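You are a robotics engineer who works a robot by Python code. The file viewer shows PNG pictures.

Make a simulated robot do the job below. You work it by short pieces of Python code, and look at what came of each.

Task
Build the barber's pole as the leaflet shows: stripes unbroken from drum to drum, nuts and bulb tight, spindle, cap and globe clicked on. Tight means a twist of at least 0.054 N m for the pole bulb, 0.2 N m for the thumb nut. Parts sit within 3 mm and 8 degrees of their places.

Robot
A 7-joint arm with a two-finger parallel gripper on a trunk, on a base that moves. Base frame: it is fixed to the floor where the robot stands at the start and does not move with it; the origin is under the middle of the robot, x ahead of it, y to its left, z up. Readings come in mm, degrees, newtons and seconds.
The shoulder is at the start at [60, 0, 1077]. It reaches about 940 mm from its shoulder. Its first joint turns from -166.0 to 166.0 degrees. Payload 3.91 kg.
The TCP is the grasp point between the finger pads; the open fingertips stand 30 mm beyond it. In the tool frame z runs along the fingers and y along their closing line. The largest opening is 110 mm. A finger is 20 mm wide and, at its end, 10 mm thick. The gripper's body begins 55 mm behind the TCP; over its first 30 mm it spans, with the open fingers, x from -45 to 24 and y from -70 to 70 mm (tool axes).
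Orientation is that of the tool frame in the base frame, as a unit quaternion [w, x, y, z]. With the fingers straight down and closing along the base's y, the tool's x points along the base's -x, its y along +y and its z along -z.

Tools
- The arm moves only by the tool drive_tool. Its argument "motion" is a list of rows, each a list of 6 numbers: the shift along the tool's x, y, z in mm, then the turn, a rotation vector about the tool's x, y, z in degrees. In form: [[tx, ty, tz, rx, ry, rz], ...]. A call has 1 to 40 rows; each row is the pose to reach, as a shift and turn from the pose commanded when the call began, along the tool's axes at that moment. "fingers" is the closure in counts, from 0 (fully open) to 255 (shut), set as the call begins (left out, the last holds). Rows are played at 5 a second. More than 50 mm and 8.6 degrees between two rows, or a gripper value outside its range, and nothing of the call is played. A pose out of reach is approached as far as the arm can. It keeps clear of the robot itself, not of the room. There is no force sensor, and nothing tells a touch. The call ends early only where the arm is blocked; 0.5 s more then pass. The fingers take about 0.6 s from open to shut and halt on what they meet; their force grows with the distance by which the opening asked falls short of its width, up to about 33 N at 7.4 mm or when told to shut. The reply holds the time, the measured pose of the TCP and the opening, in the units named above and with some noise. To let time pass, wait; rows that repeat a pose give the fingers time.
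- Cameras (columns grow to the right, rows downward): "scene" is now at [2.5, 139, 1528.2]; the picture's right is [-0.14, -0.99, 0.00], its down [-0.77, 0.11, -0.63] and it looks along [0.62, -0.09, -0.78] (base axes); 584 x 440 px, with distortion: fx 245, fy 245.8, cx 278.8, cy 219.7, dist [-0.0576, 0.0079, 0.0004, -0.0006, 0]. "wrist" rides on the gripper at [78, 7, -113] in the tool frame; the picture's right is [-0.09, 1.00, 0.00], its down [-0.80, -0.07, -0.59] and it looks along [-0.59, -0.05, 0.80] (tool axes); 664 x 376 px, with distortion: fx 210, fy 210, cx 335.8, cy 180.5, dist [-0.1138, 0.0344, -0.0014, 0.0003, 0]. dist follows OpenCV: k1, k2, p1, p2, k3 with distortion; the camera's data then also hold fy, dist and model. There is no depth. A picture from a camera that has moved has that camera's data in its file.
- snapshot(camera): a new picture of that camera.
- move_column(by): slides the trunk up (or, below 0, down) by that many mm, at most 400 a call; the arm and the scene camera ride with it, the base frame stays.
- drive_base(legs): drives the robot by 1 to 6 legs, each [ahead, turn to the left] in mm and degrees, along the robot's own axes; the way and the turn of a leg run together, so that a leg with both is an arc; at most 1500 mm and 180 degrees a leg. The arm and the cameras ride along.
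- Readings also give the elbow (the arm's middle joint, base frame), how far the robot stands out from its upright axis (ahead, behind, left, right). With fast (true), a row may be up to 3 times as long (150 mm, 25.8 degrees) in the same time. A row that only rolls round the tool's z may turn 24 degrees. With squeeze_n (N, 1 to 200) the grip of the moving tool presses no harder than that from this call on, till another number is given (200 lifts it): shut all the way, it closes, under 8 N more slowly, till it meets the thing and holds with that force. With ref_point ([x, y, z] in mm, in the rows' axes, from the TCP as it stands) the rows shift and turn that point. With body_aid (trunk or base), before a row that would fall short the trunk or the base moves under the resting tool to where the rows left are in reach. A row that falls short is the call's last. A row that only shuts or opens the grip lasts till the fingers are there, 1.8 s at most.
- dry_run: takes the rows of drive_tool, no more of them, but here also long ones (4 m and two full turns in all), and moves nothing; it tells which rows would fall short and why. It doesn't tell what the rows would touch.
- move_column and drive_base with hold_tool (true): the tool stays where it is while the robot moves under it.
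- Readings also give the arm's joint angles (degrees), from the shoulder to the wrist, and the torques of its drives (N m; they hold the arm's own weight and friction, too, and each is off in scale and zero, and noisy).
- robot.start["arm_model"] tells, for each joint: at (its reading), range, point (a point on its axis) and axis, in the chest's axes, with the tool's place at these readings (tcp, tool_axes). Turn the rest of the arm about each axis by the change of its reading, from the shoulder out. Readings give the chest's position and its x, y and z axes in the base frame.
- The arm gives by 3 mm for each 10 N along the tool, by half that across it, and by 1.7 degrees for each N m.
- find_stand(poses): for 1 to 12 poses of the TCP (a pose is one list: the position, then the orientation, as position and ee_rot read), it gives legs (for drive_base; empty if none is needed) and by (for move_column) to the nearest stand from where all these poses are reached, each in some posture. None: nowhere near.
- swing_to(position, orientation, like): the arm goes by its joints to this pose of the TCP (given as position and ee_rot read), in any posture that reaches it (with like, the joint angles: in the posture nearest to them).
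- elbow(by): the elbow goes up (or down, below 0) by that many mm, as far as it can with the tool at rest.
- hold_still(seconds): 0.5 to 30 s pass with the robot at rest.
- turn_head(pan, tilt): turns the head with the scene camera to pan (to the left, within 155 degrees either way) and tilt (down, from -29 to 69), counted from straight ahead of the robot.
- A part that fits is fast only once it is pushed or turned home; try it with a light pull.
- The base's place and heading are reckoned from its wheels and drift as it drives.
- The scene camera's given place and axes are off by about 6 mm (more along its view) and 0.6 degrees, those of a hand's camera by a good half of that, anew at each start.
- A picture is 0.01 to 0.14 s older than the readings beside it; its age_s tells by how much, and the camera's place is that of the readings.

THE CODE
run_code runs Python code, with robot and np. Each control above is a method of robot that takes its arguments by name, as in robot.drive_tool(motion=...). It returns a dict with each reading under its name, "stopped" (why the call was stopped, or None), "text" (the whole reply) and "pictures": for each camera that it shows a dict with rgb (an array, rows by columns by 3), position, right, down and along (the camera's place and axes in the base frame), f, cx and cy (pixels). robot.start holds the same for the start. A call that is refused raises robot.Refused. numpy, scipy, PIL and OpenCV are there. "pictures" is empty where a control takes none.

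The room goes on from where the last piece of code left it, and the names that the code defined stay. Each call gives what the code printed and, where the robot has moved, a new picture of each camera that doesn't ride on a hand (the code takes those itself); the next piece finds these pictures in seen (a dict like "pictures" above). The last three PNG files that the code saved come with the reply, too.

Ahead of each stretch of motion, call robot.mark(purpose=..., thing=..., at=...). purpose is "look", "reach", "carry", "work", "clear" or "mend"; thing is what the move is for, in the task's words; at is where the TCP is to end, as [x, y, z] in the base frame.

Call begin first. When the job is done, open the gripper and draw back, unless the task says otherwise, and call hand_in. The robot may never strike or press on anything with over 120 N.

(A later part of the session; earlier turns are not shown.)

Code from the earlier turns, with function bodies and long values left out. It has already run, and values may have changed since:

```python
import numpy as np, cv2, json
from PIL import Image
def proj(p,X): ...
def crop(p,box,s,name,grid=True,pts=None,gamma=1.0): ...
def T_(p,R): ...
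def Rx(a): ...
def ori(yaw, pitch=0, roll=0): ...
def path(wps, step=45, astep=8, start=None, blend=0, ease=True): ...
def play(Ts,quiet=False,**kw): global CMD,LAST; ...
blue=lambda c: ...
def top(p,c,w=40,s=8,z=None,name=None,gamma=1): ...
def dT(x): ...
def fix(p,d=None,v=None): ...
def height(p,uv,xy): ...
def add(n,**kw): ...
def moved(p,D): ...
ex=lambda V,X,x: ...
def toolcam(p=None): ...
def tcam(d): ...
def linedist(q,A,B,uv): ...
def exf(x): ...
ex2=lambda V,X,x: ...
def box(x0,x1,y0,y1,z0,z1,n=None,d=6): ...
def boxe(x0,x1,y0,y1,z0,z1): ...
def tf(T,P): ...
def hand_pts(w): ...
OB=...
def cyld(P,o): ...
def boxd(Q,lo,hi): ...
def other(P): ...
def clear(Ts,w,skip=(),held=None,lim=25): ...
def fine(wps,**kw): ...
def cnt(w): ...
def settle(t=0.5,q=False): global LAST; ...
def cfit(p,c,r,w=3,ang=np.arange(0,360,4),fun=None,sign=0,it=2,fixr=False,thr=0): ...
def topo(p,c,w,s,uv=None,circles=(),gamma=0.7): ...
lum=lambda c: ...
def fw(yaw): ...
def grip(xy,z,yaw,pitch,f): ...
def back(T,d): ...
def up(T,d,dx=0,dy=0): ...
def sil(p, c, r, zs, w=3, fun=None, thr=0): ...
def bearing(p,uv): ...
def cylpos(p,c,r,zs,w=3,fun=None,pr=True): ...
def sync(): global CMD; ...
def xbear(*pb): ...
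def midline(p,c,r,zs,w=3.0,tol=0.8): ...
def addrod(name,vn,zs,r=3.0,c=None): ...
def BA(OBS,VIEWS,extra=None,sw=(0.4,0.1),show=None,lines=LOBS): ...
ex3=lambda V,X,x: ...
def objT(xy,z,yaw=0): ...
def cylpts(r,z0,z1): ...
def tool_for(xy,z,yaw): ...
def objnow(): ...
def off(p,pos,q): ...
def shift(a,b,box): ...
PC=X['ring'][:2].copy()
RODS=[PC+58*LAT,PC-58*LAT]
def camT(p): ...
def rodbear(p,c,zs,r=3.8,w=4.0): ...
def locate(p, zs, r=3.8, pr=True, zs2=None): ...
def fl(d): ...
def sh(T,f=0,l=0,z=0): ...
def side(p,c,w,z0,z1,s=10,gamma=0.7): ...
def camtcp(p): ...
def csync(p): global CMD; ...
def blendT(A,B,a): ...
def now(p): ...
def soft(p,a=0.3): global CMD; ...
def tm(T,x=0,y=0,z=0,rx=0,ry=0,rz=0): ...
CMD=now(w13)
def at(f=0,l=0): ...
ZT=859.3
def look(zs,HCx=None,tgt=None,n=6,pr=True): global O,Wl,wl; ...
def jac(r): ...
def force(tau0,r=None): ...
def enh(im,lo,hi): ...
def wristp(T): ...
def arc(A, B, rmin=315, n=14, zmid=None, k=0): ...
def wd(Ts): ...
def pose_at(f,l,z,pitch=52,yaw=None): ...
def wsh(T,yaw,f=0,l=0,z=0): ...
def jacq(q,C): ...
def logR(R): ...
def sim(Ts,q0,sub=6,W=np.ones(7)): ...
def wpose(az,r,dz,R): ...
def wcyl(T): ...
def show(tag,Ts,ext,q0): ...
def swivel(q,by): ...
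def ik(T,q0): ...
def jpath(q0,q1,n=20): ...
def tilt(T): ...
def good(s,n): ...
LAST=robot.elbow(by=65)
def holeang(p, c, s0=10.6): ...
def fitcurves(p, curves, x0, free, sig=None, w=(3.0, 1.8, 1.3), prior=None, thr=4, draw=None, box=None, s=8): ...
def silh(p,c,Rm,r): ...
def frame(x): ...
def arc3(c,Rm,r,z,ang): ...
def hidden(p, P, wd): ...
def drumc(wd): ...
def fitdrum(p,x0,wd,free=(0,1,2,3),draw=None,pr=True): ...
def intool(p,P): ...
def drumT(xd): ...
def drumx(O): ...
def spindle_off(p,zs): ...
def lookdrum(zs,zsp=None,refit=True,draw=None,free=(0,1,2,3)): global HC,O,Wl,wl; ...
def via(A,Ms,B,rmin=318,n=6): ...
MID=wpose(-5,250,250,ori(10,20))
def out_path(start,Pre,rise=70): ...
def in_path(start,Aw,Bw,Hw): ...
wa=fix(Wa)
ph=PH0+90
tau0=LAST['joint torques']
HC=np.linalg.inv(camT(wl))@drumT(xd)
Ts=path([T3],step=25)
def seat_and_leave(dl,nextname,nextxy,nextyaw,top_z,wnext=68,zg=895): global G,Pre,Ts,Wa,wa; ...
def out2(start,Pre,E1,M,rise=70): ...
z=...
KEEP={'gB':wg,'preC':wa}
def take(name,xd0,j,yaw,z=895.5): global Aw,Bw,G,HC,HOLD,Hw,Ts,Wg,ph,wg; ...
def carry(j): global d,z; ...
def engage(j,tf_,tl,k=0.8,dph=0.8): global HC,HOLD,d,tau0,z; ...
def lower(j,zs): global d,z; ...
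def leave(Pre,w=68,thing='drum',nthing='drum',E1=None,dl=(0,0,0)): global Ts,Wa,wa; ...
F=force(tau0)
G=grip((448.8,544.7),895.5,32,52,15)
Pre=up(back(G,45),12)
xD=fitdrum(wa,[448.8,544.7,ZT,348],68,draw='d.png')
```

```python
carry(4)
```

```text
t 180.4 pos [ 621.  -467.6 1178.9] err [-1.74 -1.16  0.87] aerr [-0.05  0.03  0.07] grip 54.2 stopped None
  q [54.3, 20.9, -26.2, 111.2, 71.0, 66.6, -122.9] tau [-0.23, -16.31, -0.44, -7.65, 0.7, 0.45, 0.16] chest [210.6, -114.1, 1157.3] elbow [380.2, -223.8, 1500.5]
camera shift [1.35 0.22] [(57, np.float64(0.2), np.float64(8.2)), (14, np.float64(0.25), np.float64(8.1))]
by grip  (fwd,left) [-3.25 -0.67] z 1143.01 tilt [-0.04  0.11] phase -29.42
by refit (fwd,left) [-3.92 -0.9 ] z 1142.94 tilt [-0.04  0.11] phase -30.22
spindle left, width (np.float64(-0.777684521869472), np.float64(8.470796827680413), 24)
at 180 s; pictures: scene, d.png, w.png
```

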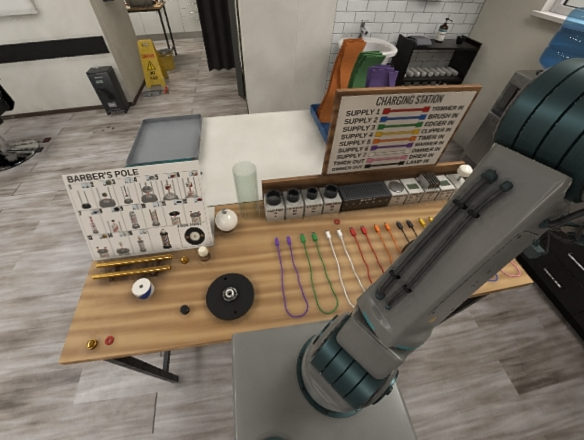

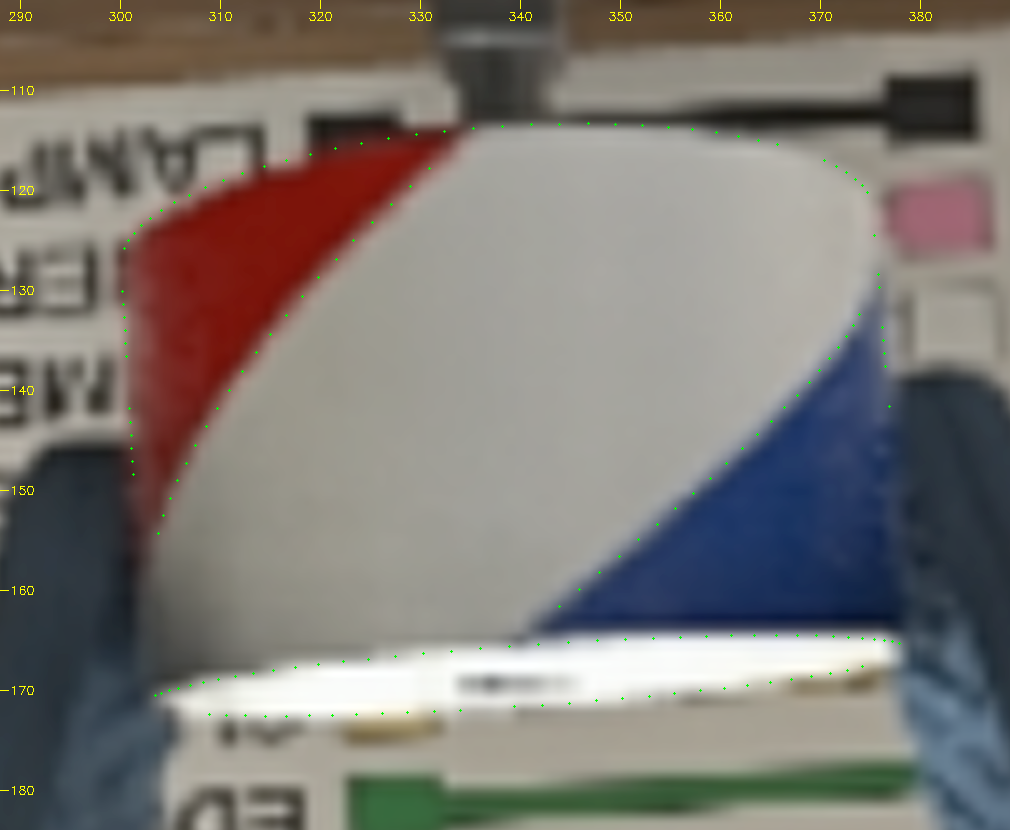

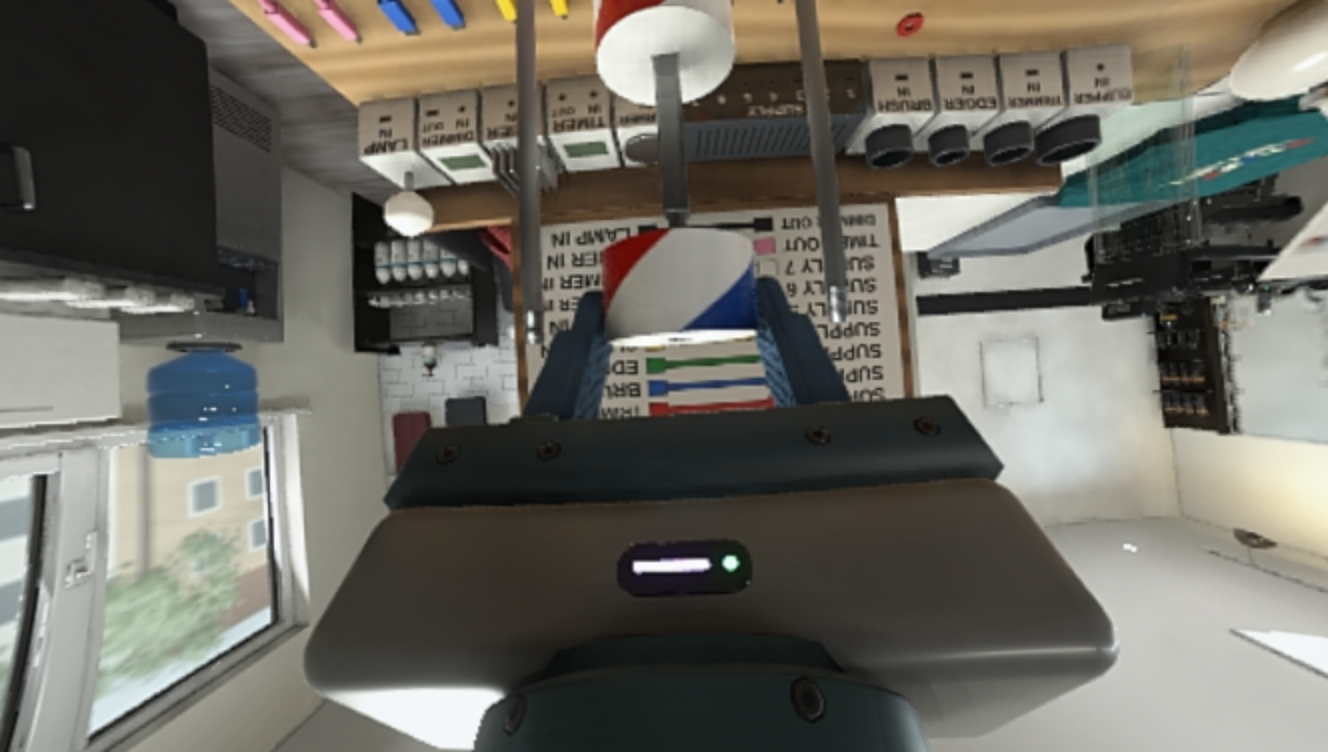

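```python
engage(4,-0.2,-0.3,k=0.85)
F=force(tau0)
if abs(F[2])<5 and z<1122.5: lower(4,1062.8)
```

```text
t 182.7 pos [ 625.4 -465.4 1156. ] err [-0.03  0.09  0.95] aerr [-0.1   0.08 -0.17] grip 54.2 stopped None
  q [54.8, 23.3, -25.3, 112.0, 72.6, 66.3, -126.3] tau [-0.48, -16.95, -0.4, -7.23, 0.73, 0.54, 0.14] chest [210.6, -114.1, 1157.3] elbow [388.4, -237.4, 1494.7]
force [-0.32  1.02  0.82]
camera shift [-1.29 -0.29] [(56, np.float64(0.2), np.float64(8.1)), (21, np.float64(0.29), np.float64(7.8))]
by grip  (fwd,left) [-0.11  0.28] z 1119.41 tilt [ 0.05 -0.06] phase -28.79
by refit (fwd,left) [-0.47  0.28] z 1119.40 tilt [ 0.05 -0.06] phase -28.83
spindle left, width (np.float64(-0.5189374300522113), np.float64(8.470947277356359), 22)
t 184.3 pos [ 623.6 -465.3 1099. ] err [-1.63  0.54  0.56] aerr [-0.2  -0.3  -0.12] grip 54.2 stopped None
  q [56.7, 29.2, -23.4, 114.8, 78.3, 64.6, -135.6] tau [-0.5, -15.59, -0.41, -5.3, 0.02, 0.32, 0.18] chest [210.4, -114.0, 1157.3] elbow [410.4, -265.3, 1470.7]
force [-1.83  3.49 -1.79]
camera shift [3.39 2.58] [(45, np.float64(0.2), np.float64(8.3)), (4, np.float64(0.39), np.float64(9.1))]
by grip  (fwd,left) [2.37 2.25] z 1062.48 tilt [-0.08  0.15] phase -28.86
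by refit (fwd,left) [1.15 2.43] z 1062.48 tilt [-0.08  0.15] phase -28.89
at 184 s; pictures: scene, d.png, w.png
```

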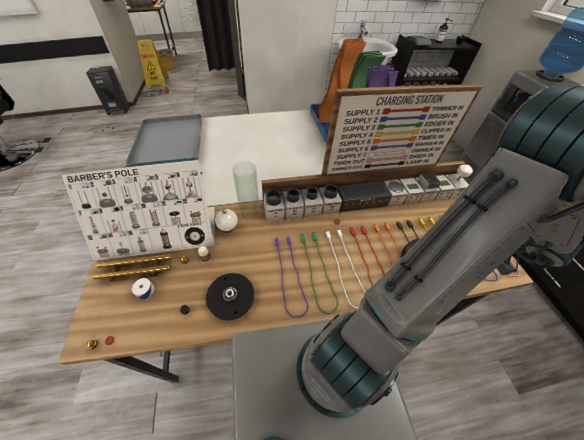

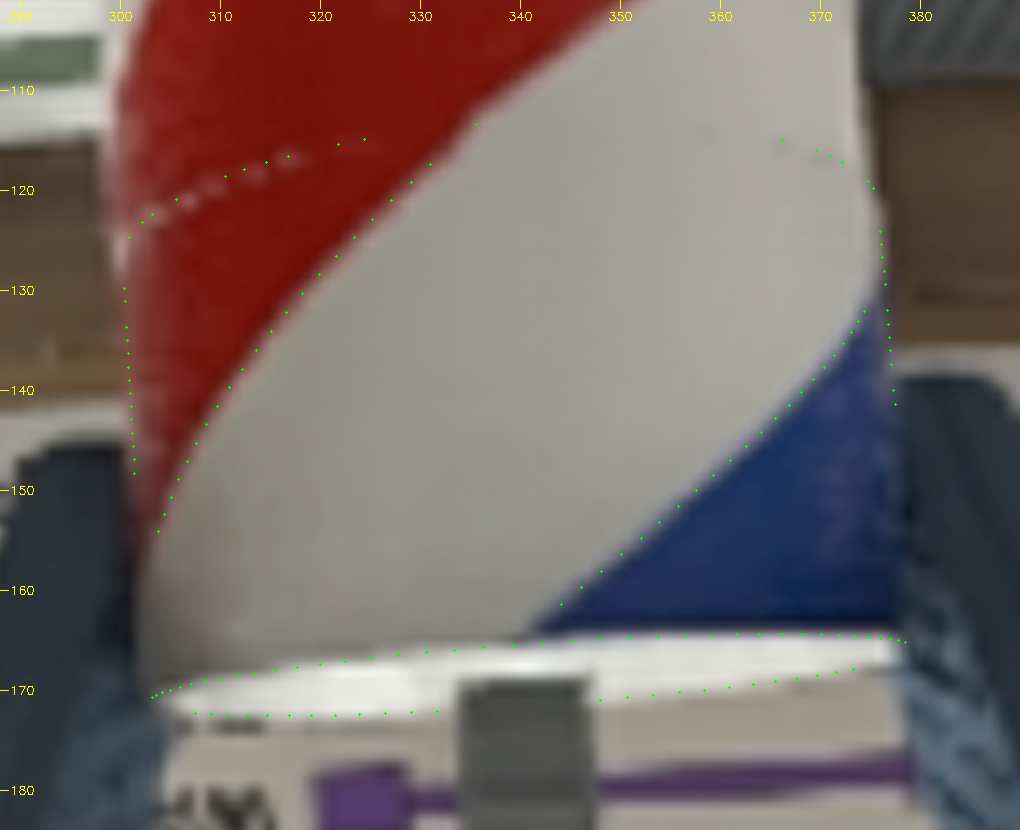

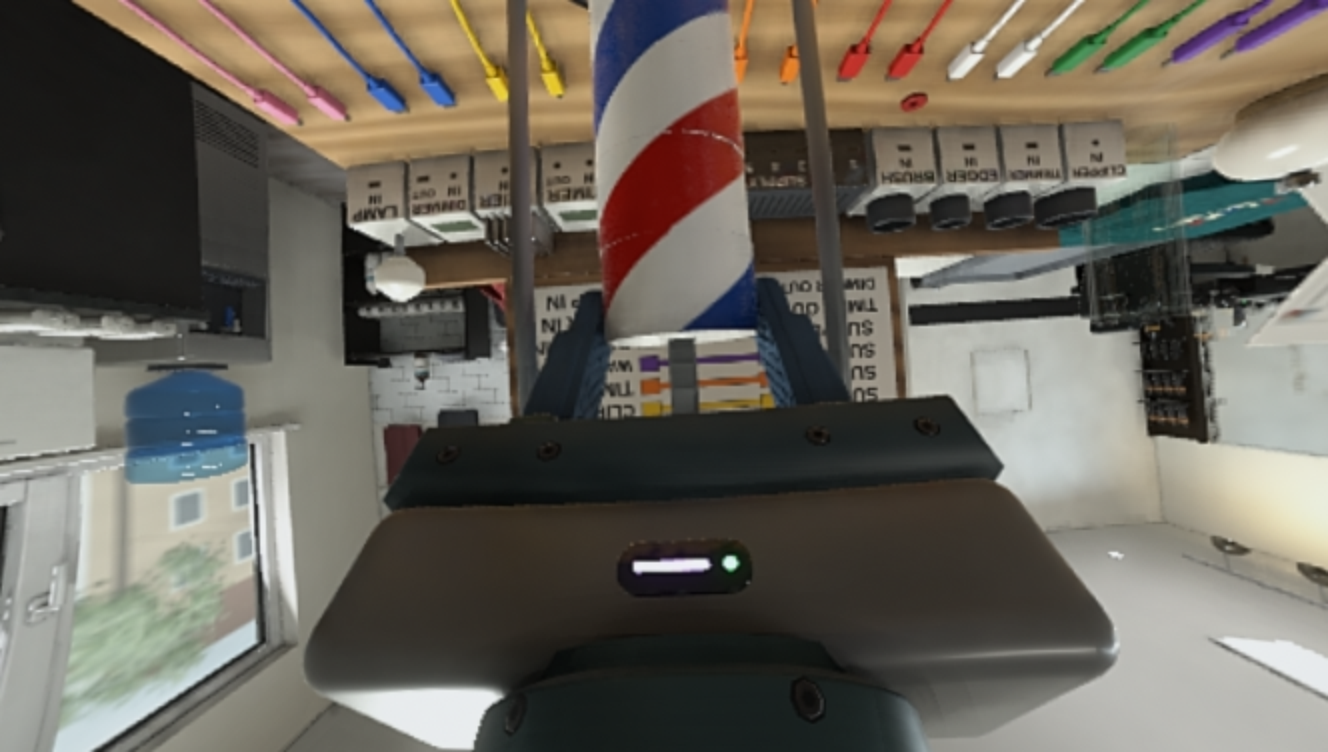

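```python
for zs in (np.arange(960,1040,1.0),np.arange(990,1035,1.0)):
    wl=locate(Wl,zs); O=camT(wl)@HC; print(fl(O[:2,3]-PC))
print(fl((camT(fix(Wl))@HC)[:2,3]-PC))
crop(Wl,(235,0,435,200),5,'c.png',pts=np.vstack([proj(wl,np.c_[np.tile(c,(20,1)),np.linspace(960,1150,20)]) for c in RODS]));
```

```text
camera shift [0.68 0.77] [(65, np.float64(0.15), np.float64(7.7)), (43, np.float64(0.15), np.float64(7.7))]
[-0.73  1.22]
camera shift [0.69 0.77] [(41, np.float64(0.16), np.float64(7.8)), (24, np.float64(0.1), np.float64(7.7))]
[-0.72  1.23]
[-1.59  0.66]
at 184 s; pictures: c.png
```

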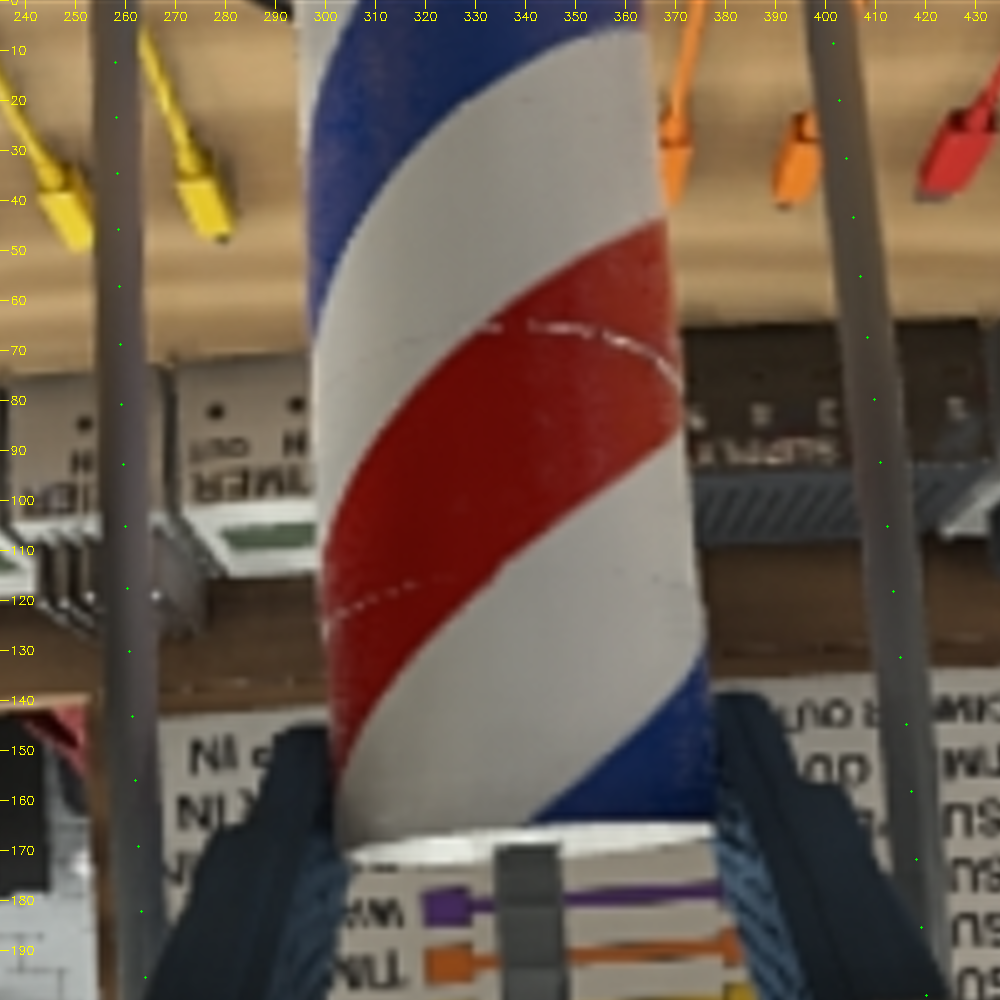

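```python
OB['drums']=(PC[0],PC[1],27.5,934,1094.3)
G=grip((471.5,458.5),895.5,34,52,15); Pre=up(back(G,45),12)
clear(path([G],start=Pre,step=8),68,skip=('dE',),lim=20)
leave(Pre,dl=(0.7,-0.7,0.3)); KEEP['preE']=wa
xE=fitdrum(wa,[471.5,458.5,ZT,79.5],68,draw='d.png'); print(camtcp(wa)[:3,3]-CMD[:3,3])
```

```text
clear 8 {('finger', 'table'): (9.9, 7)}
clear 29 {('finger', 'rod1'): (9.7, 0), ('finger', 'rod2'): (10.4, 0)}
out L 1195 end [ 65. -64. 130. 116.  32. -10.  41.] ext [  65.  -64.  130.  116.   32.  -10.   41.   82.  199. 1303.] j2 -64..28 j4max 136 err 0.5
t 191.8 pos [432.9 426.9 935.7] err [ 3.23 -3.38  0.5 ] aerr [ 0.03  0.16 -0.18] grip 68.3 stopped None
  q [-39.2, 59.1, 43.8, 116.5, -123.1, 72.3, 142.8] tau [0.03, -20.82, 6.72, -3.14, -0.65, 0.55, 0.15] chest [209.7, -112.7, 1156.5] elbow [463.1, 182.6, 1332.4]
drum [469.99 458.46 860.19  78.57   0.     0.    27.5   31.8 ] 213 0.2
[ 1.45 -2.9  -0.  ]
at 192 s; pictures: scene, w.png, d.png
```

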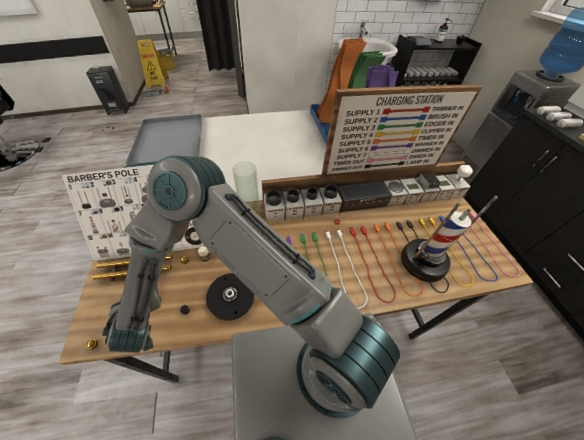

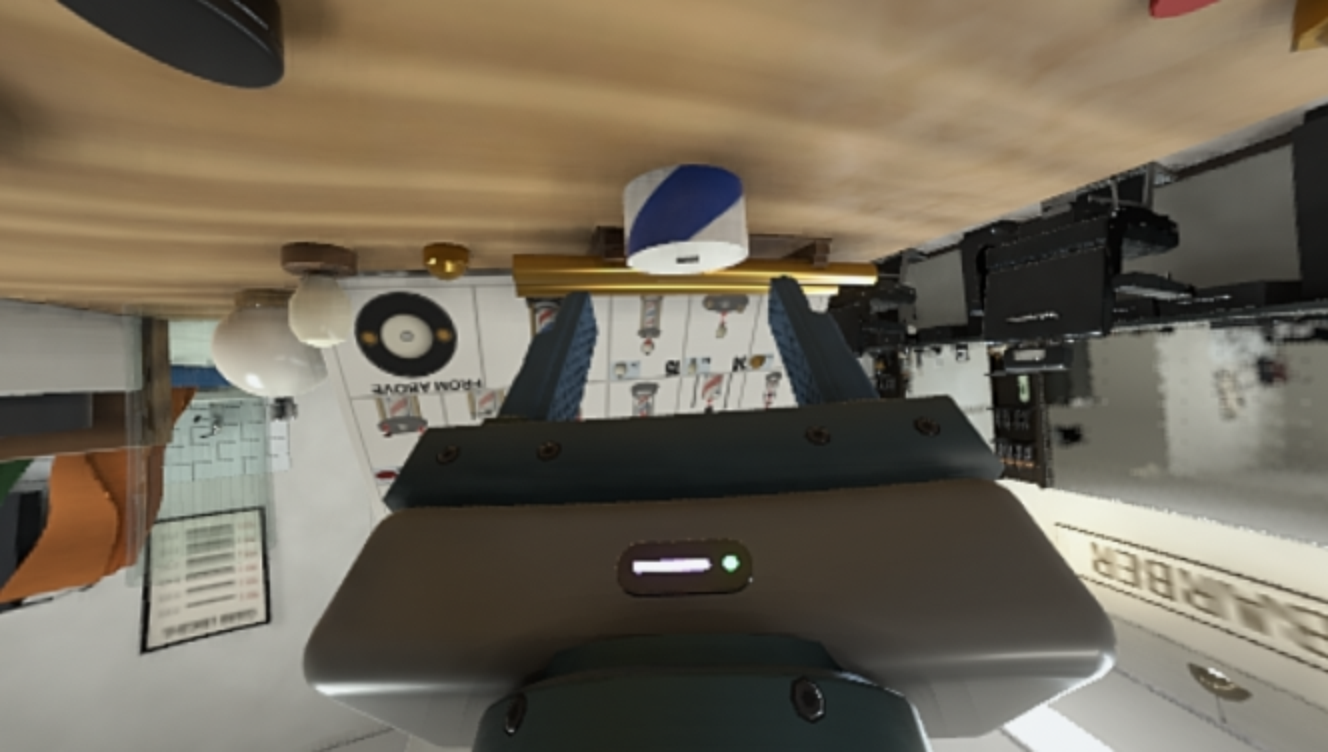

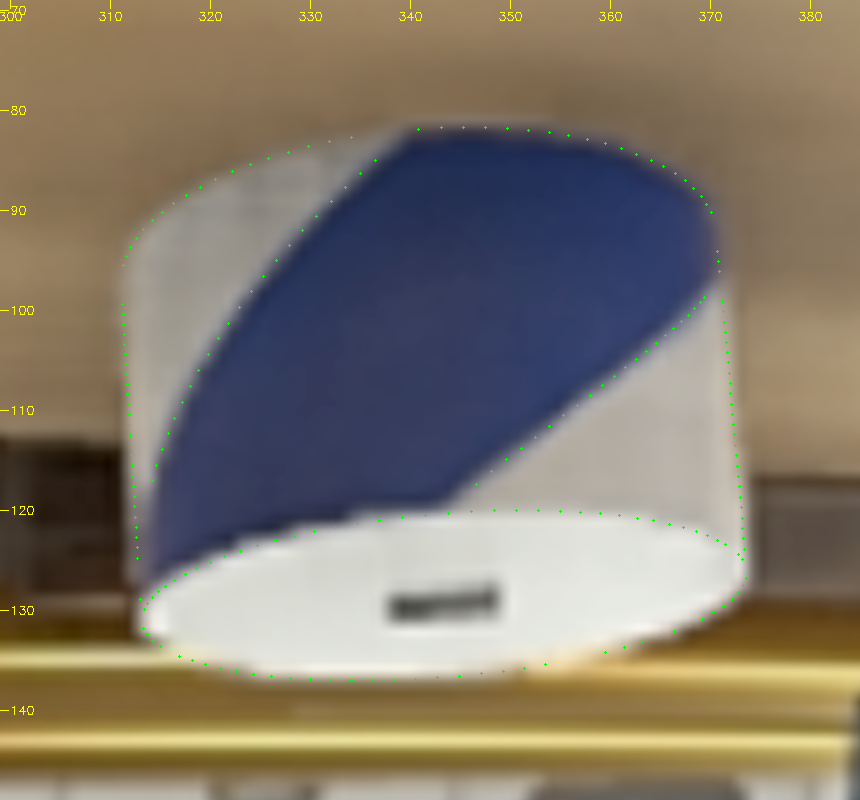

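```python
soft(wa,0.3); take('dE',xE,5,34)
```

```text
clear 8 {('finger', 'table'): (9.9, 7)}
drum [471.4  458.84 860.1   77.98   0.     0.    27.5   31.8 ] 208 0.22
drum centre in tool [ 4.73 -2.15 23.9 ]
t 194.2 pos [457.7 449.5 894. ] err [-0.45  0.25 -1.19] aerr [0.02 0.11 0.09] grip 54.4 stopped None
  q [-39.7, 64.9, 40.3, 109.4, -127.3, 69.5, 141.6] tau [-0.57, -21.27, 6.55, -3.14, -0.55, 0.42, 0.12] chest [209.6, -112.9, 1156.4] elbow [470.2, 192.4, 1290.6]
drum [471.64 458.72 859.34  78.06   0.     0.    27.5   31.8 ] 171 0.18
[17.38 -0.38 33.95]
yaw at pole 16.499461477593847
clear 28 {('finger', 'rod1'): (15.1, 27), ('finger', 'rod2'): (17.7, 26)}
in L 1171 end [  61.   21.  -19.  110.   68.   66. -123.] ext [  62.   26.  -18.  113.   72.   64. -130.  387. -258. 1484.] j2 -20..62 j4max 136 err 0.5
wrist distance 347..496
every row is in reach
at 194 s; pictures: scene, d.png
```

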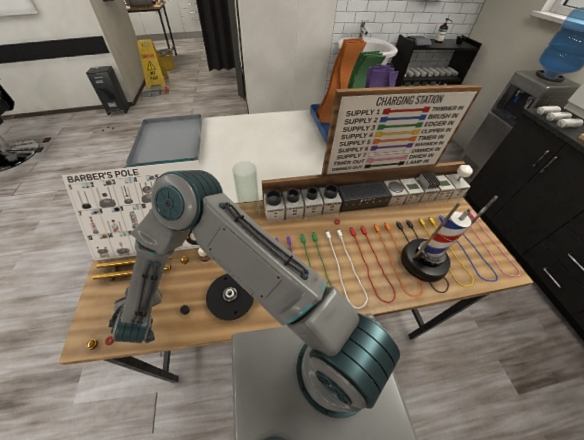

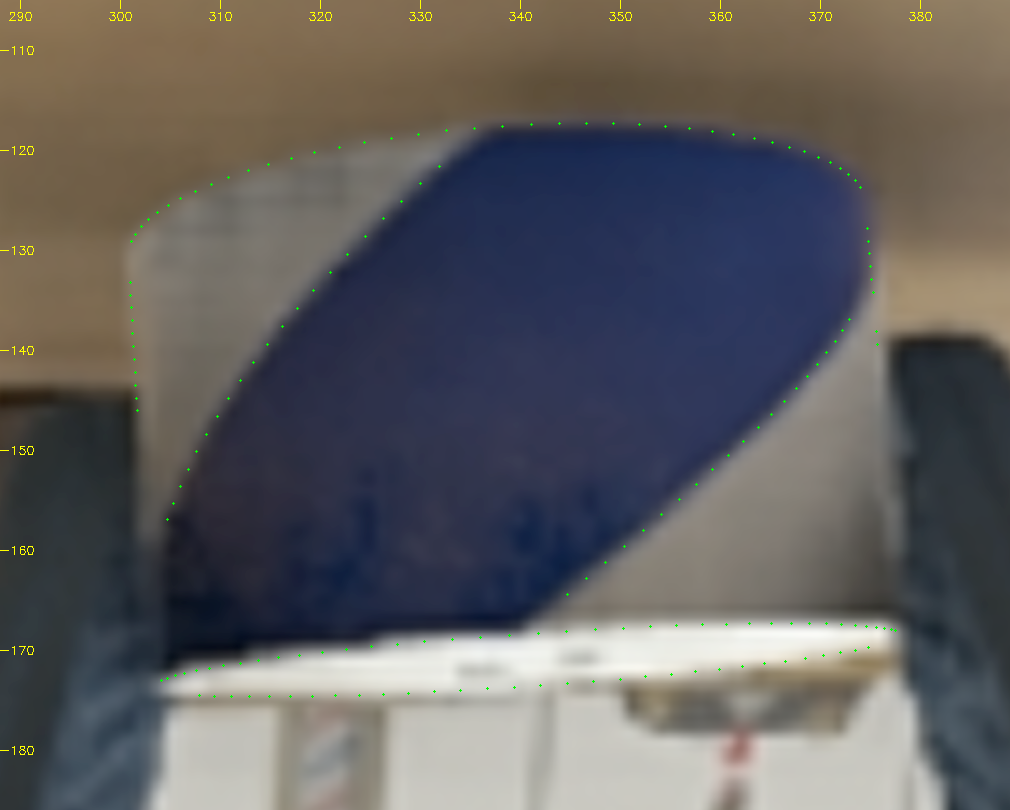

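```python
robot.mark(purpose='carry',thing='drum',at=[float(v) for v in tool_for(PC,1094,ph)[:3,3]])
r=play(Ts,quiet=True); settle()
d,z=lookdrum(np.arange(1020,1150,1.0),np.arange(1100,1122,1.),draw='d.png')
c,rr,e,uv=cfit(wl,[PC[0],PC[1],1094.2],27.5,w=3.5); print('stack top',fl(c[:2]-PC),rr,e)
Image.fromarray(Wl['rgb']).resize((1328,752)).save('w.png')
```

```text
t 201.1 pos [ 619.5 -466.7 1183.6] err [-0.98  0.39  6.98] aerr [-0.16 -0.24  0.1 ] grip 54.4 stopped None
  q [56.1, 20.7, -24.1, 110.4, 69.2, 67.6, -122.9] tau [-0.36, -16.05, -0.25, -7.48, 0.71, 0.41, 0.15] chest [209.7, -112.6, 1155.7] elbow [375.0, -230.8, 1500.4]
camera shift [-0.56  0.7 ] [(81, np.float64(0.14), np.float64(8.1)), (52, np.float64(0.18), np.float64(7.8))]
by grip  (fwd,left) [-0.99  1.62] z 1146.84 tilt [-0.14  0.21] phase 60.65
by refit (fwd,left) [-1.47  1.63] z 1146.74 tilt [-0.14  0.21] phase 60.51
spindle left, width (np.float64(-0.10981689811925799), np.float64(9.91422450721004), 22)
stack top [-1.71  0.78] 27.378480860387032 0.23043602666469276
at 201 s; pictures: scene, d.png, w.png
```

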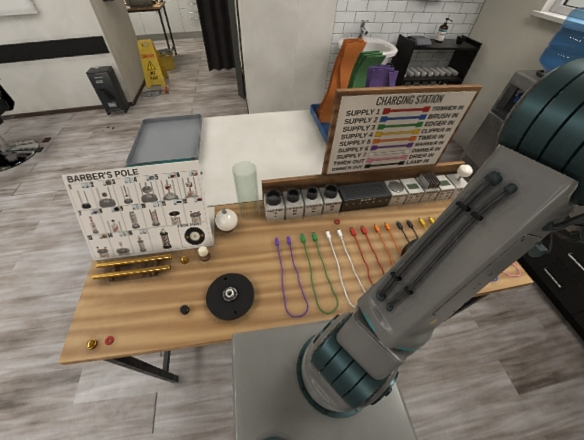

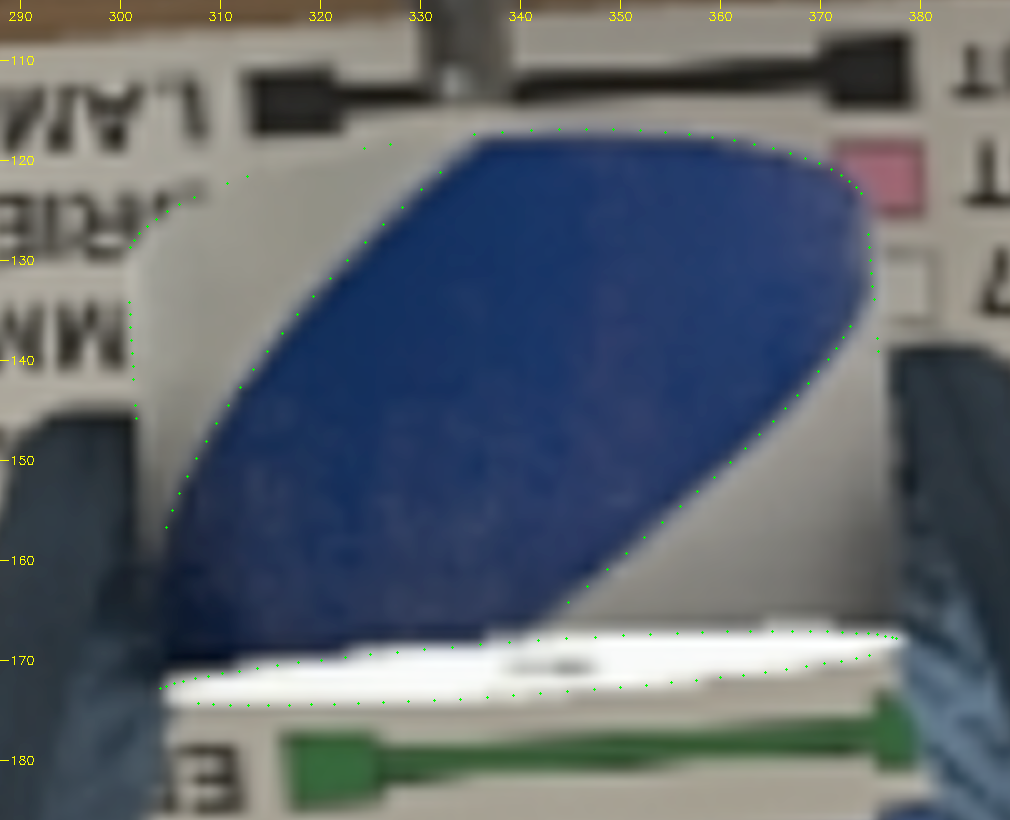

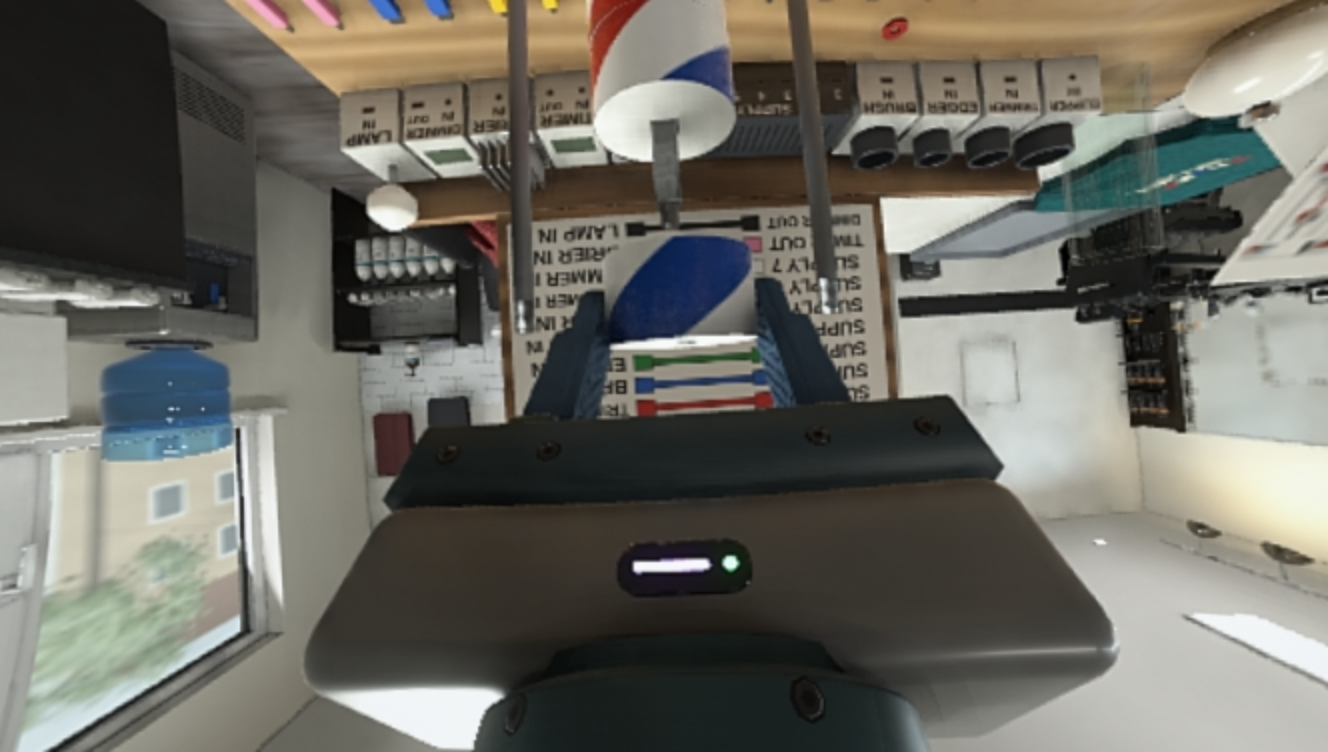

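```python
engage(5,-1.1,0.1,k=0.85)
wl=locate(Wl,np.arange(1000,1150,1.0)); O=camT(wl)@HC; d,z=fl(O[:2,3]-PC),O[2,3]; print(d,z)
```

```text
t 203.3 pos [ 620.4 -466.1 1154.1] err [-0.6   2.4   4.27] aerr [-0.2  -0.25 -0.26] grip 54.4 stopped None
  q [57.0, 23.6, -23.4, 111.7, 71.4, 67.0, -127.4] tau [-0.35, -16.64, -0.4, -7.09, 0.6, 0.54, 0.13] chest [209.7, -112.6, 1155.7] elbow [386.0, -241.5, 1492.3]
force [-0.96  1.27  0.87]
camera shift [-1.07 -0.51] [(61, np.float64(0.21), np.float64(8.3)), (30, np.float64(0.31), np.float64(8.1))]
by grip  (fwd,left) [-1.94  0.71] z 1118.98 tilt [-0.1   0.27] phase 61.03
by refit (fwd,left) [-2.1   0.54] z 1118.88 tilt [-0.1   0.27] phase 60.44
camera shift [-0.92 -0.29] [(99, np.float64(0.19), np.float64(8.0)), (55, np.float64(0.23), np.float64(7.6))]
[-1.73  0.87] 1118.975471853051
at 203 s; pictures: scene
```

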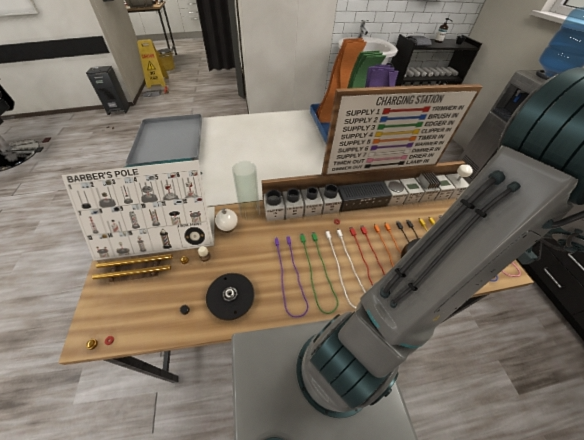

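```python
soft(wl,0.7)
T3=sh(CMD,-0.2-d[0],0.0-d[1],1094.8-z)
r=play(path([T3],step=12),quiet=True); settle()
print('force',force(tau0))
d,z=lookdrum(np.arange(980,1150,1.0),draw='d.png'); KEEP['topE']=wl
Image.fromarray(Wl['rgb']).resize((1328,752)).save('w.png')
```

```text
t 204.8 pos [ 620.6 -466.9 1129.9] err [-1.51  0.88  1.46] aerr [-0.   -0.05  0.03] grip 54.4 stopped None
  q [57.7, 26.0, -22.6, 112.7, 73.5, 66.1, -130.9] tau [-0.36, -17.5, -0.44, -7.05, 0.63, 0.55, 0.13] chest [209.7, -112.6, 1155.7] elbow [397.3, -255.3, 1483.0]
force [-1.42  1.72  2.18]
camera shift [-0.54  0.76] [(104, np.float64(0.19), np.float64(7.9)), (55, np.float64(0.24), np.float64(7.8))]
by grip  (fwd,left) [-1.39  0.14] z 1095.09 tilt [-0.14  0.24] phase 61.00
by refit (fwd,left) [-3.45  0.56] z 1095.11 tilt [-0.14  0.24] phase 61.37
at 205 s; pictures: scene, d.png, w.png
```

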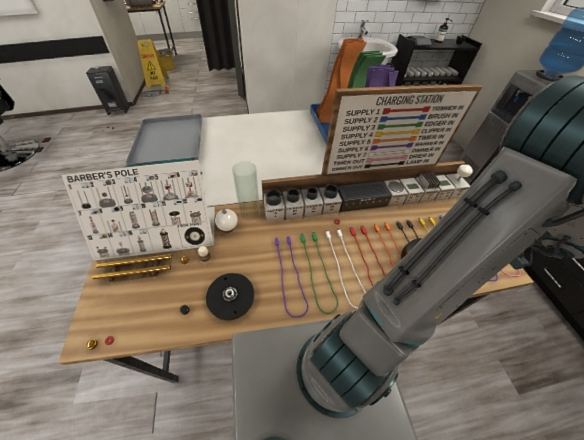

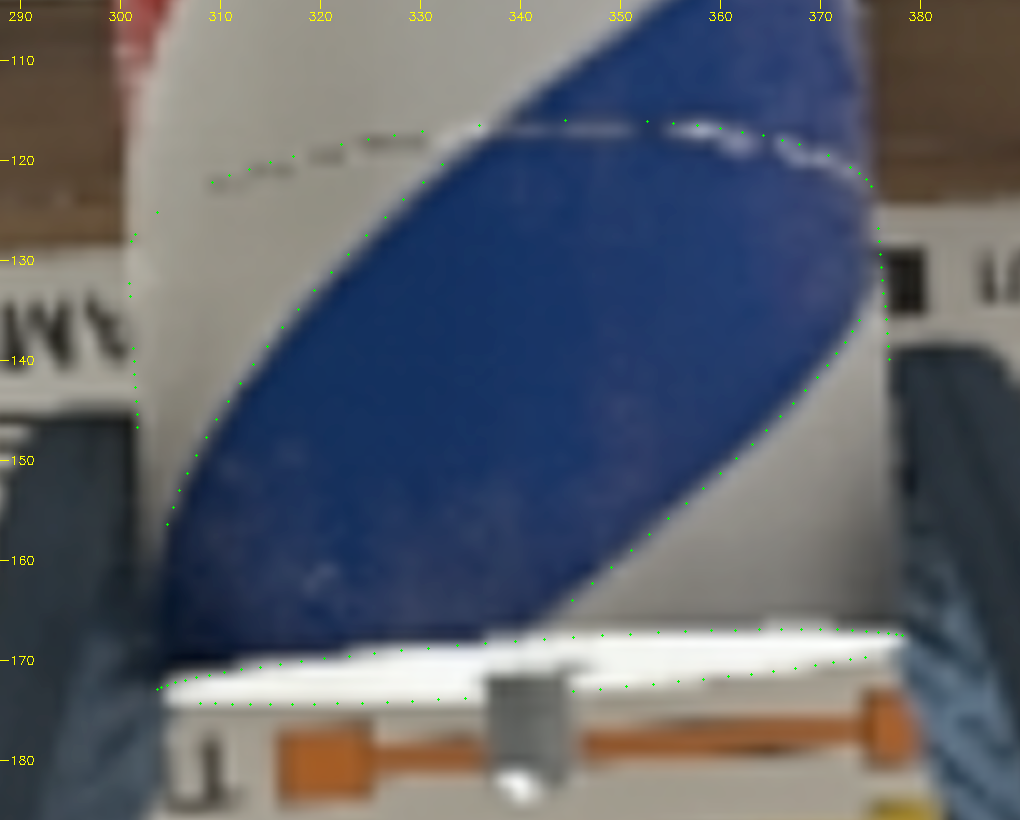

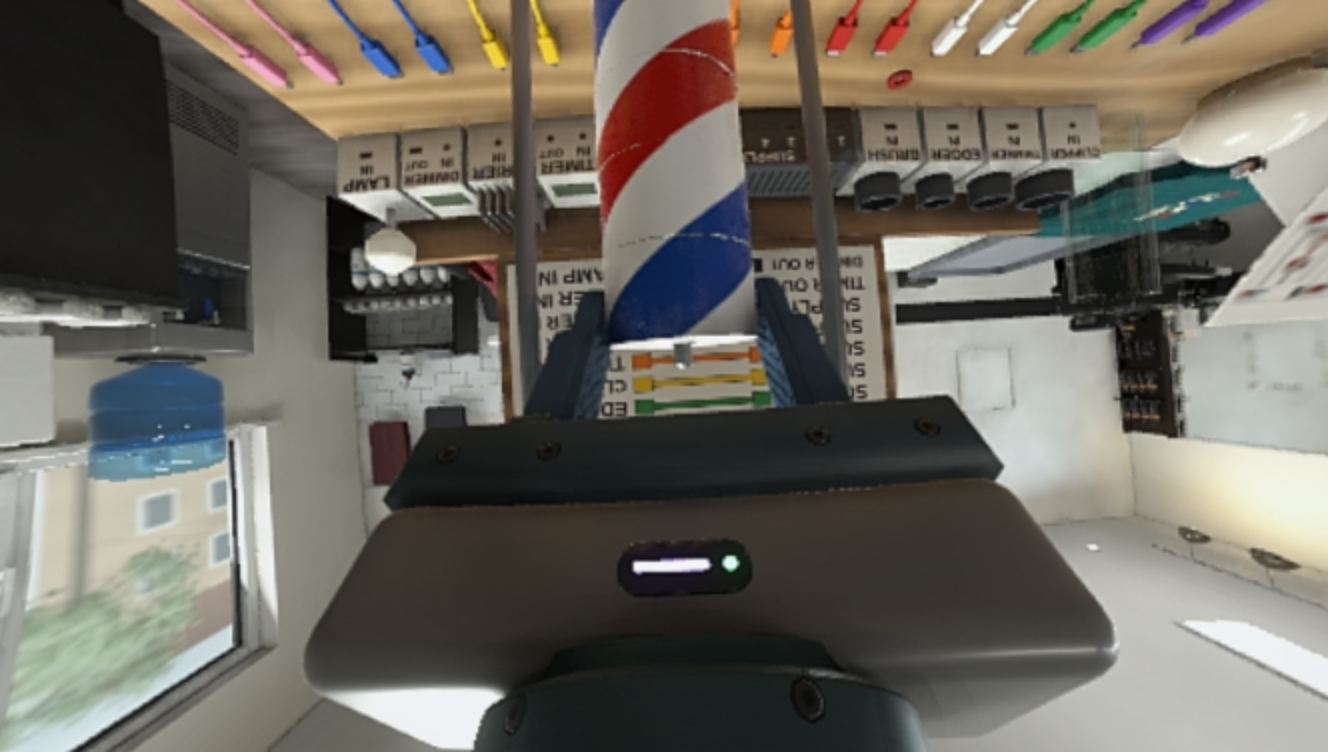

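```python
print(KEEP.keys())
capc=np.array([419.4,309.4])
ims=[]
for k in ['gB','preC','gdC']:
    ims.append(side(KEEP[k],capc,25,850,885,s=9,gamma=0.5))
a=np.hstack(ims)
ims=[top(KEEP[k],[*capc,ZT+12],25,9,gamma=0.5) for k in ['preE','gdE','preC']]
Image.fromarray(np.vstack([a,np.hstack(ims)])).save('c.png')
for k in ['gB','preC','gdC']: print(k,KEEP[k]['position'],cylpos(KEEP[k],capc,12.5,np.arange(ZT+3,ZT+10,0.7),w=4))
```

```text
dict_keys(['gB', 'preC', 'gdC', 'preA', 'gdA', 'preD', 'gdD', 'preE', 'gdE', 'topE'])
cyl by size [420.02 313.13] | at given range [421.58 311.6 ] r there 12.60 spread 0.02969937747029186 0.039678460627218984
gB [221.84 507.82 904.22] (array([420.02, 313.13]), np.float64(-44.49076113975809))
cyl by size [423.25 309.86] | at given range [420.49 311.37] r there 12.35 spread 0.060603963872436786 0.07082305643862052
preC [193.7  435.18 941.79] (array([423.25, 309.86]), np.float64(-28.632151235173577))
cyl by size [419.89 311.76] | at given range [420.64 311.28] r there 12.55 spread 0.11106595391092157 0.07775404253771595
gdC [229.03 436.16 902.49] (array([419.89, 311.76]), np.float64(-33.096390077322695))
at 205 s; pictures: c.png
```

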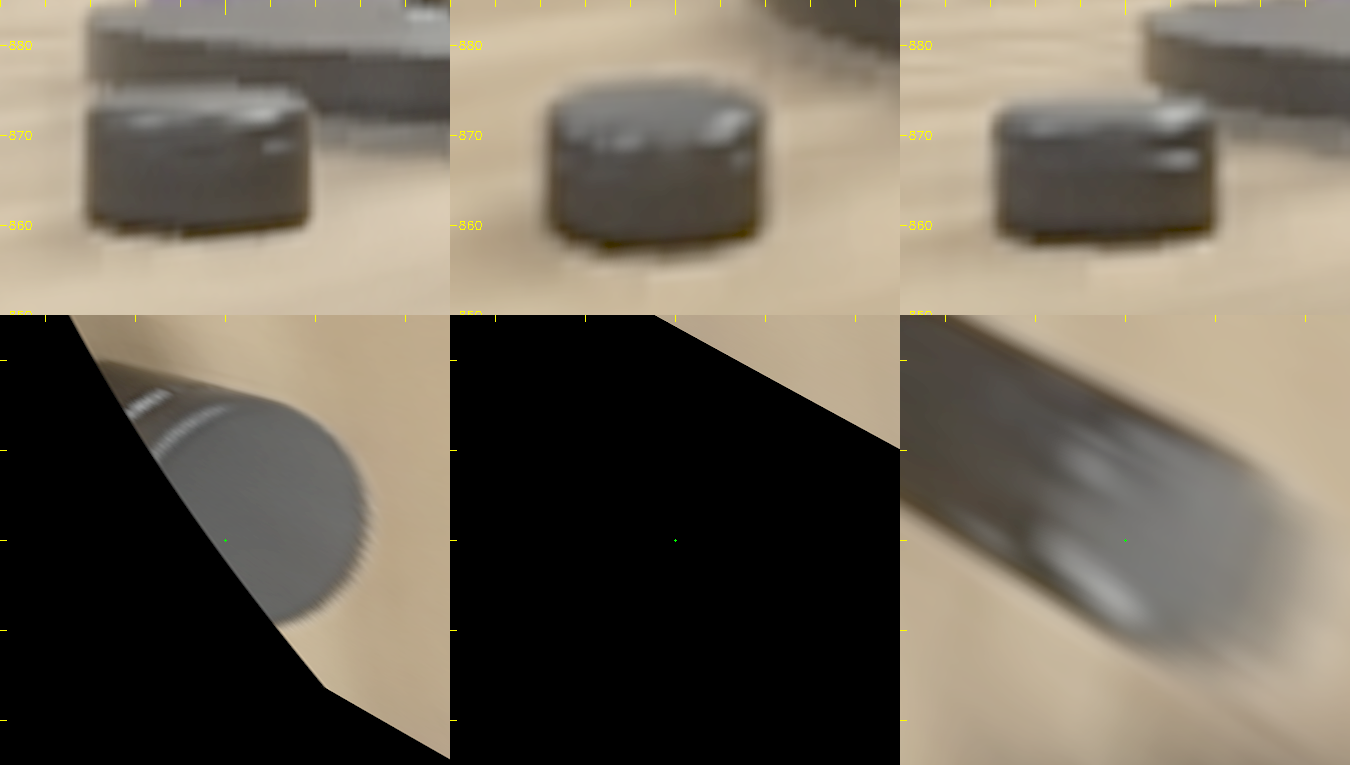

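```python
capc=np.array([420.5,311.8]); OB['cap']=(*capc,12.5,ZT,ZT+13); OB['drums']=(PC[0],PC[1],27.5,934,1126.5)
def plen(Ts): return sum(np.linalg.norm(a[:3,3]-b[:3,3]) for a,b in zip(Ts[1:],Ts[:-1]))
def down(xy,z,yaw): return T_([xy[0],xy[1],z],ori(yaw,0))
q0=LAST['joint angles']; print(q0)
S0=CMD.copy()
A1=sh(back(S0,45),-12,0,8)
for yaw in (20,50):
  G=down(capc,ZT+31.5,yaw); Pre=up(G,45)
  for tag,E1,M in [('a',pose_at(-85,70,1175,40),[]),('b',pose_at(-85,70,1175,40),[wpose(-5,260,220,ori(15,15))]),('c',pose_at(-85,90,1200,55),[MID]),('d',pose_at(-85,70,1175,40),[wpose(-5,330,120,ori(15,10))])]:
    T_s=path([A1,E1]+via(E1,M,up(Pre,40),rmin=330)+[Pre],blend=40,start=S0)
    s=show(tag+str(yaw),T_s,path([G],start=Pre),q0)
    Hc=pose_at(0,0,1172,0); L=up(G,70)
    for tg2,M2 in (('  back',[]),('  backM',[wpose(-5,260,220,ori(15,0))])):
        T_i=path([L]+via(L,M2,pose_at(-15,90,1225,0),rmin=330)+[up(Hc,45),Hc],blend=25,start=G)
        show(tg2,T_i,[Hc],s[-1,:7])
```

```text
[57.7, 26.0, -22.6, 112.7, 73.5, 66.1, -130.9]
a20 L 1086 end [-76.  38. -21. 118.  28.  28.  25.] ext [ -72.   44.  -17.  118.   31.   23.   22.  312.  186. 1406.] j2 9..44 j4max 124 err 0.1
  back L 1029 end [ 22.  30. -48.  92.  23.  68. -79.] ext [  22.   30.  -48.   92.   23.   68.  -79.  472. -168. 1473.] j2 13..41 j4max 119 err 0.1
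  backM L 967 end [ -81.  -38. -115.   92.  -35.   73.  -32.] ext [ -81.  -38. -115.   92.  -35.   73.  -32.  314. -343. 1448.] j2 -38..41 j4max 137 err 0.1
b20 L 986 end [-37.  39.  27. 118. -35.  30.  80.] ext [ -40.   45.   22.  118.  -39.   25.   84.  438.  139. 1402.] j2 -13..45 j4max 136 err 0.1
  back L 1029 end [ 74.  25.  23.  92. -10.  66. -52.] ext [  74.   25.   23.   92.  -10.   66.  -52.  372. -261. 1488.] j2 9..42 j4max 119 err 0.1
  backM L 967 end [ 56.  23.  -0.  92.   0.  65. -60.] ext [  56.   23.   -0.   92.    0.   65.  -60.  400. -230. 1491.] j2 -14..42 j4max 137 err 0.1
c20 L 1023 end [-27.  44.  39. 118. -49.  35.  92.] ext [ -31.   48.   34.  118.  -54.   31.   96.  481.  121. 1385.] j2 -18..48 j4max 135 err 0.2
  back L 1029 end [ 95.  33.  56.  92. -29.  70. -37.] ext [  95.   33.   56.   92.  -29.   70.  -37.  327. -322. 1463.] j2 17..46 j4max 119 err 0.2
  backM L 967 end [ 77.  25.  29.  92. -13.  66. -50.] ext [  77.   25.   29.   92.  -13.   66.  -50.  365. -269. 1486.] j2 -19..46 j4max 137 err 0.9
d20 L 992 end [-59.  36.  -1. 118.   1.  25.  49.] ext [ -59.   42.   -1.  118.    1.   20.   49.  365.  167. 1412.] j2 7..42 j4max 134 err 0.1
  back L 1029 end [ 37.  25. -26.  92.  12.  66. -69.] ext [  37.   25.  -26.   92.   12.   66.  -69.  434. -198. 1487.] j2 9..39 j4max 119 err 0.1
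  backM L 967 end [ 24.  29. -44.  92.  22.  68. -77.] ext [  24.   29.  -44.   92.   22.   68.  -77.  466. -172. 1476.] j2 -14..39 j4max 137 err 0.1
a50 L 1084 end [-71.  37. -16. 118.  21.  27.   1.] ext [ -68.   43.  -12.  118.   23.   21.   -1.  327.  181. 1409.] j2 9..43 j4max 124 err 0.1
  back L 1029 end [ 23.  30. -47.  92.  23.  68. -79.] ext [  23.   30.  -47.   92.   23.   68.  -79.  472. -168. 1473.] j2 13..40 j4max 119 err 0.1
  backM L 967 end [ 16.  35. -60.  92.  32.  72. -85.] ext [  16.   35.  -60.   92.   32.   72.  -85.  500. -149. 1457.] j2 -18..40 j4max 137 err 0.4
b50 L 987 end [-35.  40.  28. 118. -36.  30.  52.] ext [ -39.   45.   23.  118.  -41.   25.   55.  443.  137. 1401.] j2 -13..45 j4max 137 err 0.1
  back L 1029 end [ 69.  24.  18.  92.  -8.  65. -54.] ext [  69.   24.   18.   92.   -8.   65.  -54.  379. -253. 1489.] j2 9..42 j4max 119 err 0.1
  backM L 967 end [ 54.  23.  -3.  92.   1.  65. -61.] ext [  54.   23.   -3.   92.    1.   65.  -61.  403. -226. 1491.] j2 -14..42 j4max 137 err 0.1
c50 L 1024 end [-26.  44.  40. 118. -49.  36.  62.] ext [ -30.   49.   34.  118.  -55.   31.   67.  482.  120. 1385.] j2 -18..49 j4max 135 err 0.2
  back L 1029 end [ 88.  29.  45.  92. -22.  68. -43.] ext [  88.   29.   45.   92.  -22.   68.  -43.  343. -297. 1476.] j2 13..46 j4max 119 err 0.1
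  backM L 967 end [ 73.  24.  22.  92. -10.  66. -52.] ext [  73.   24.   22.   92.  -10.   66.  -52.  373. -259. 1488.] j2 -18..46 j4max 137 err 0.2
d50 L 992 end [-55.  36.   4. 118.  -5.  25.  25.] ext [ -56.   42.    3.  118.   -6.   20.   25.  377.  163. 1412.] j2 7..42 j4max 134 err 0.1
  back L 1029 end [ 38.  25. -24.  92.  11.  66. -69.] ext [  38.   25.  -24.   92.   11.   66.  -69.  432. -199. 1488.] j2 9..39 j4max 119 err 0.1
  backM L 967 end [ 26.  28. -41.  92.  20.  67. -76.] ext [  26.   28.  -41.   92.   20.   67.  -76.  460. -177. 1479.] j2 -13..39 j4max 137 err 0.1
at 205 s; pictures: none, as the robot has not moved
```

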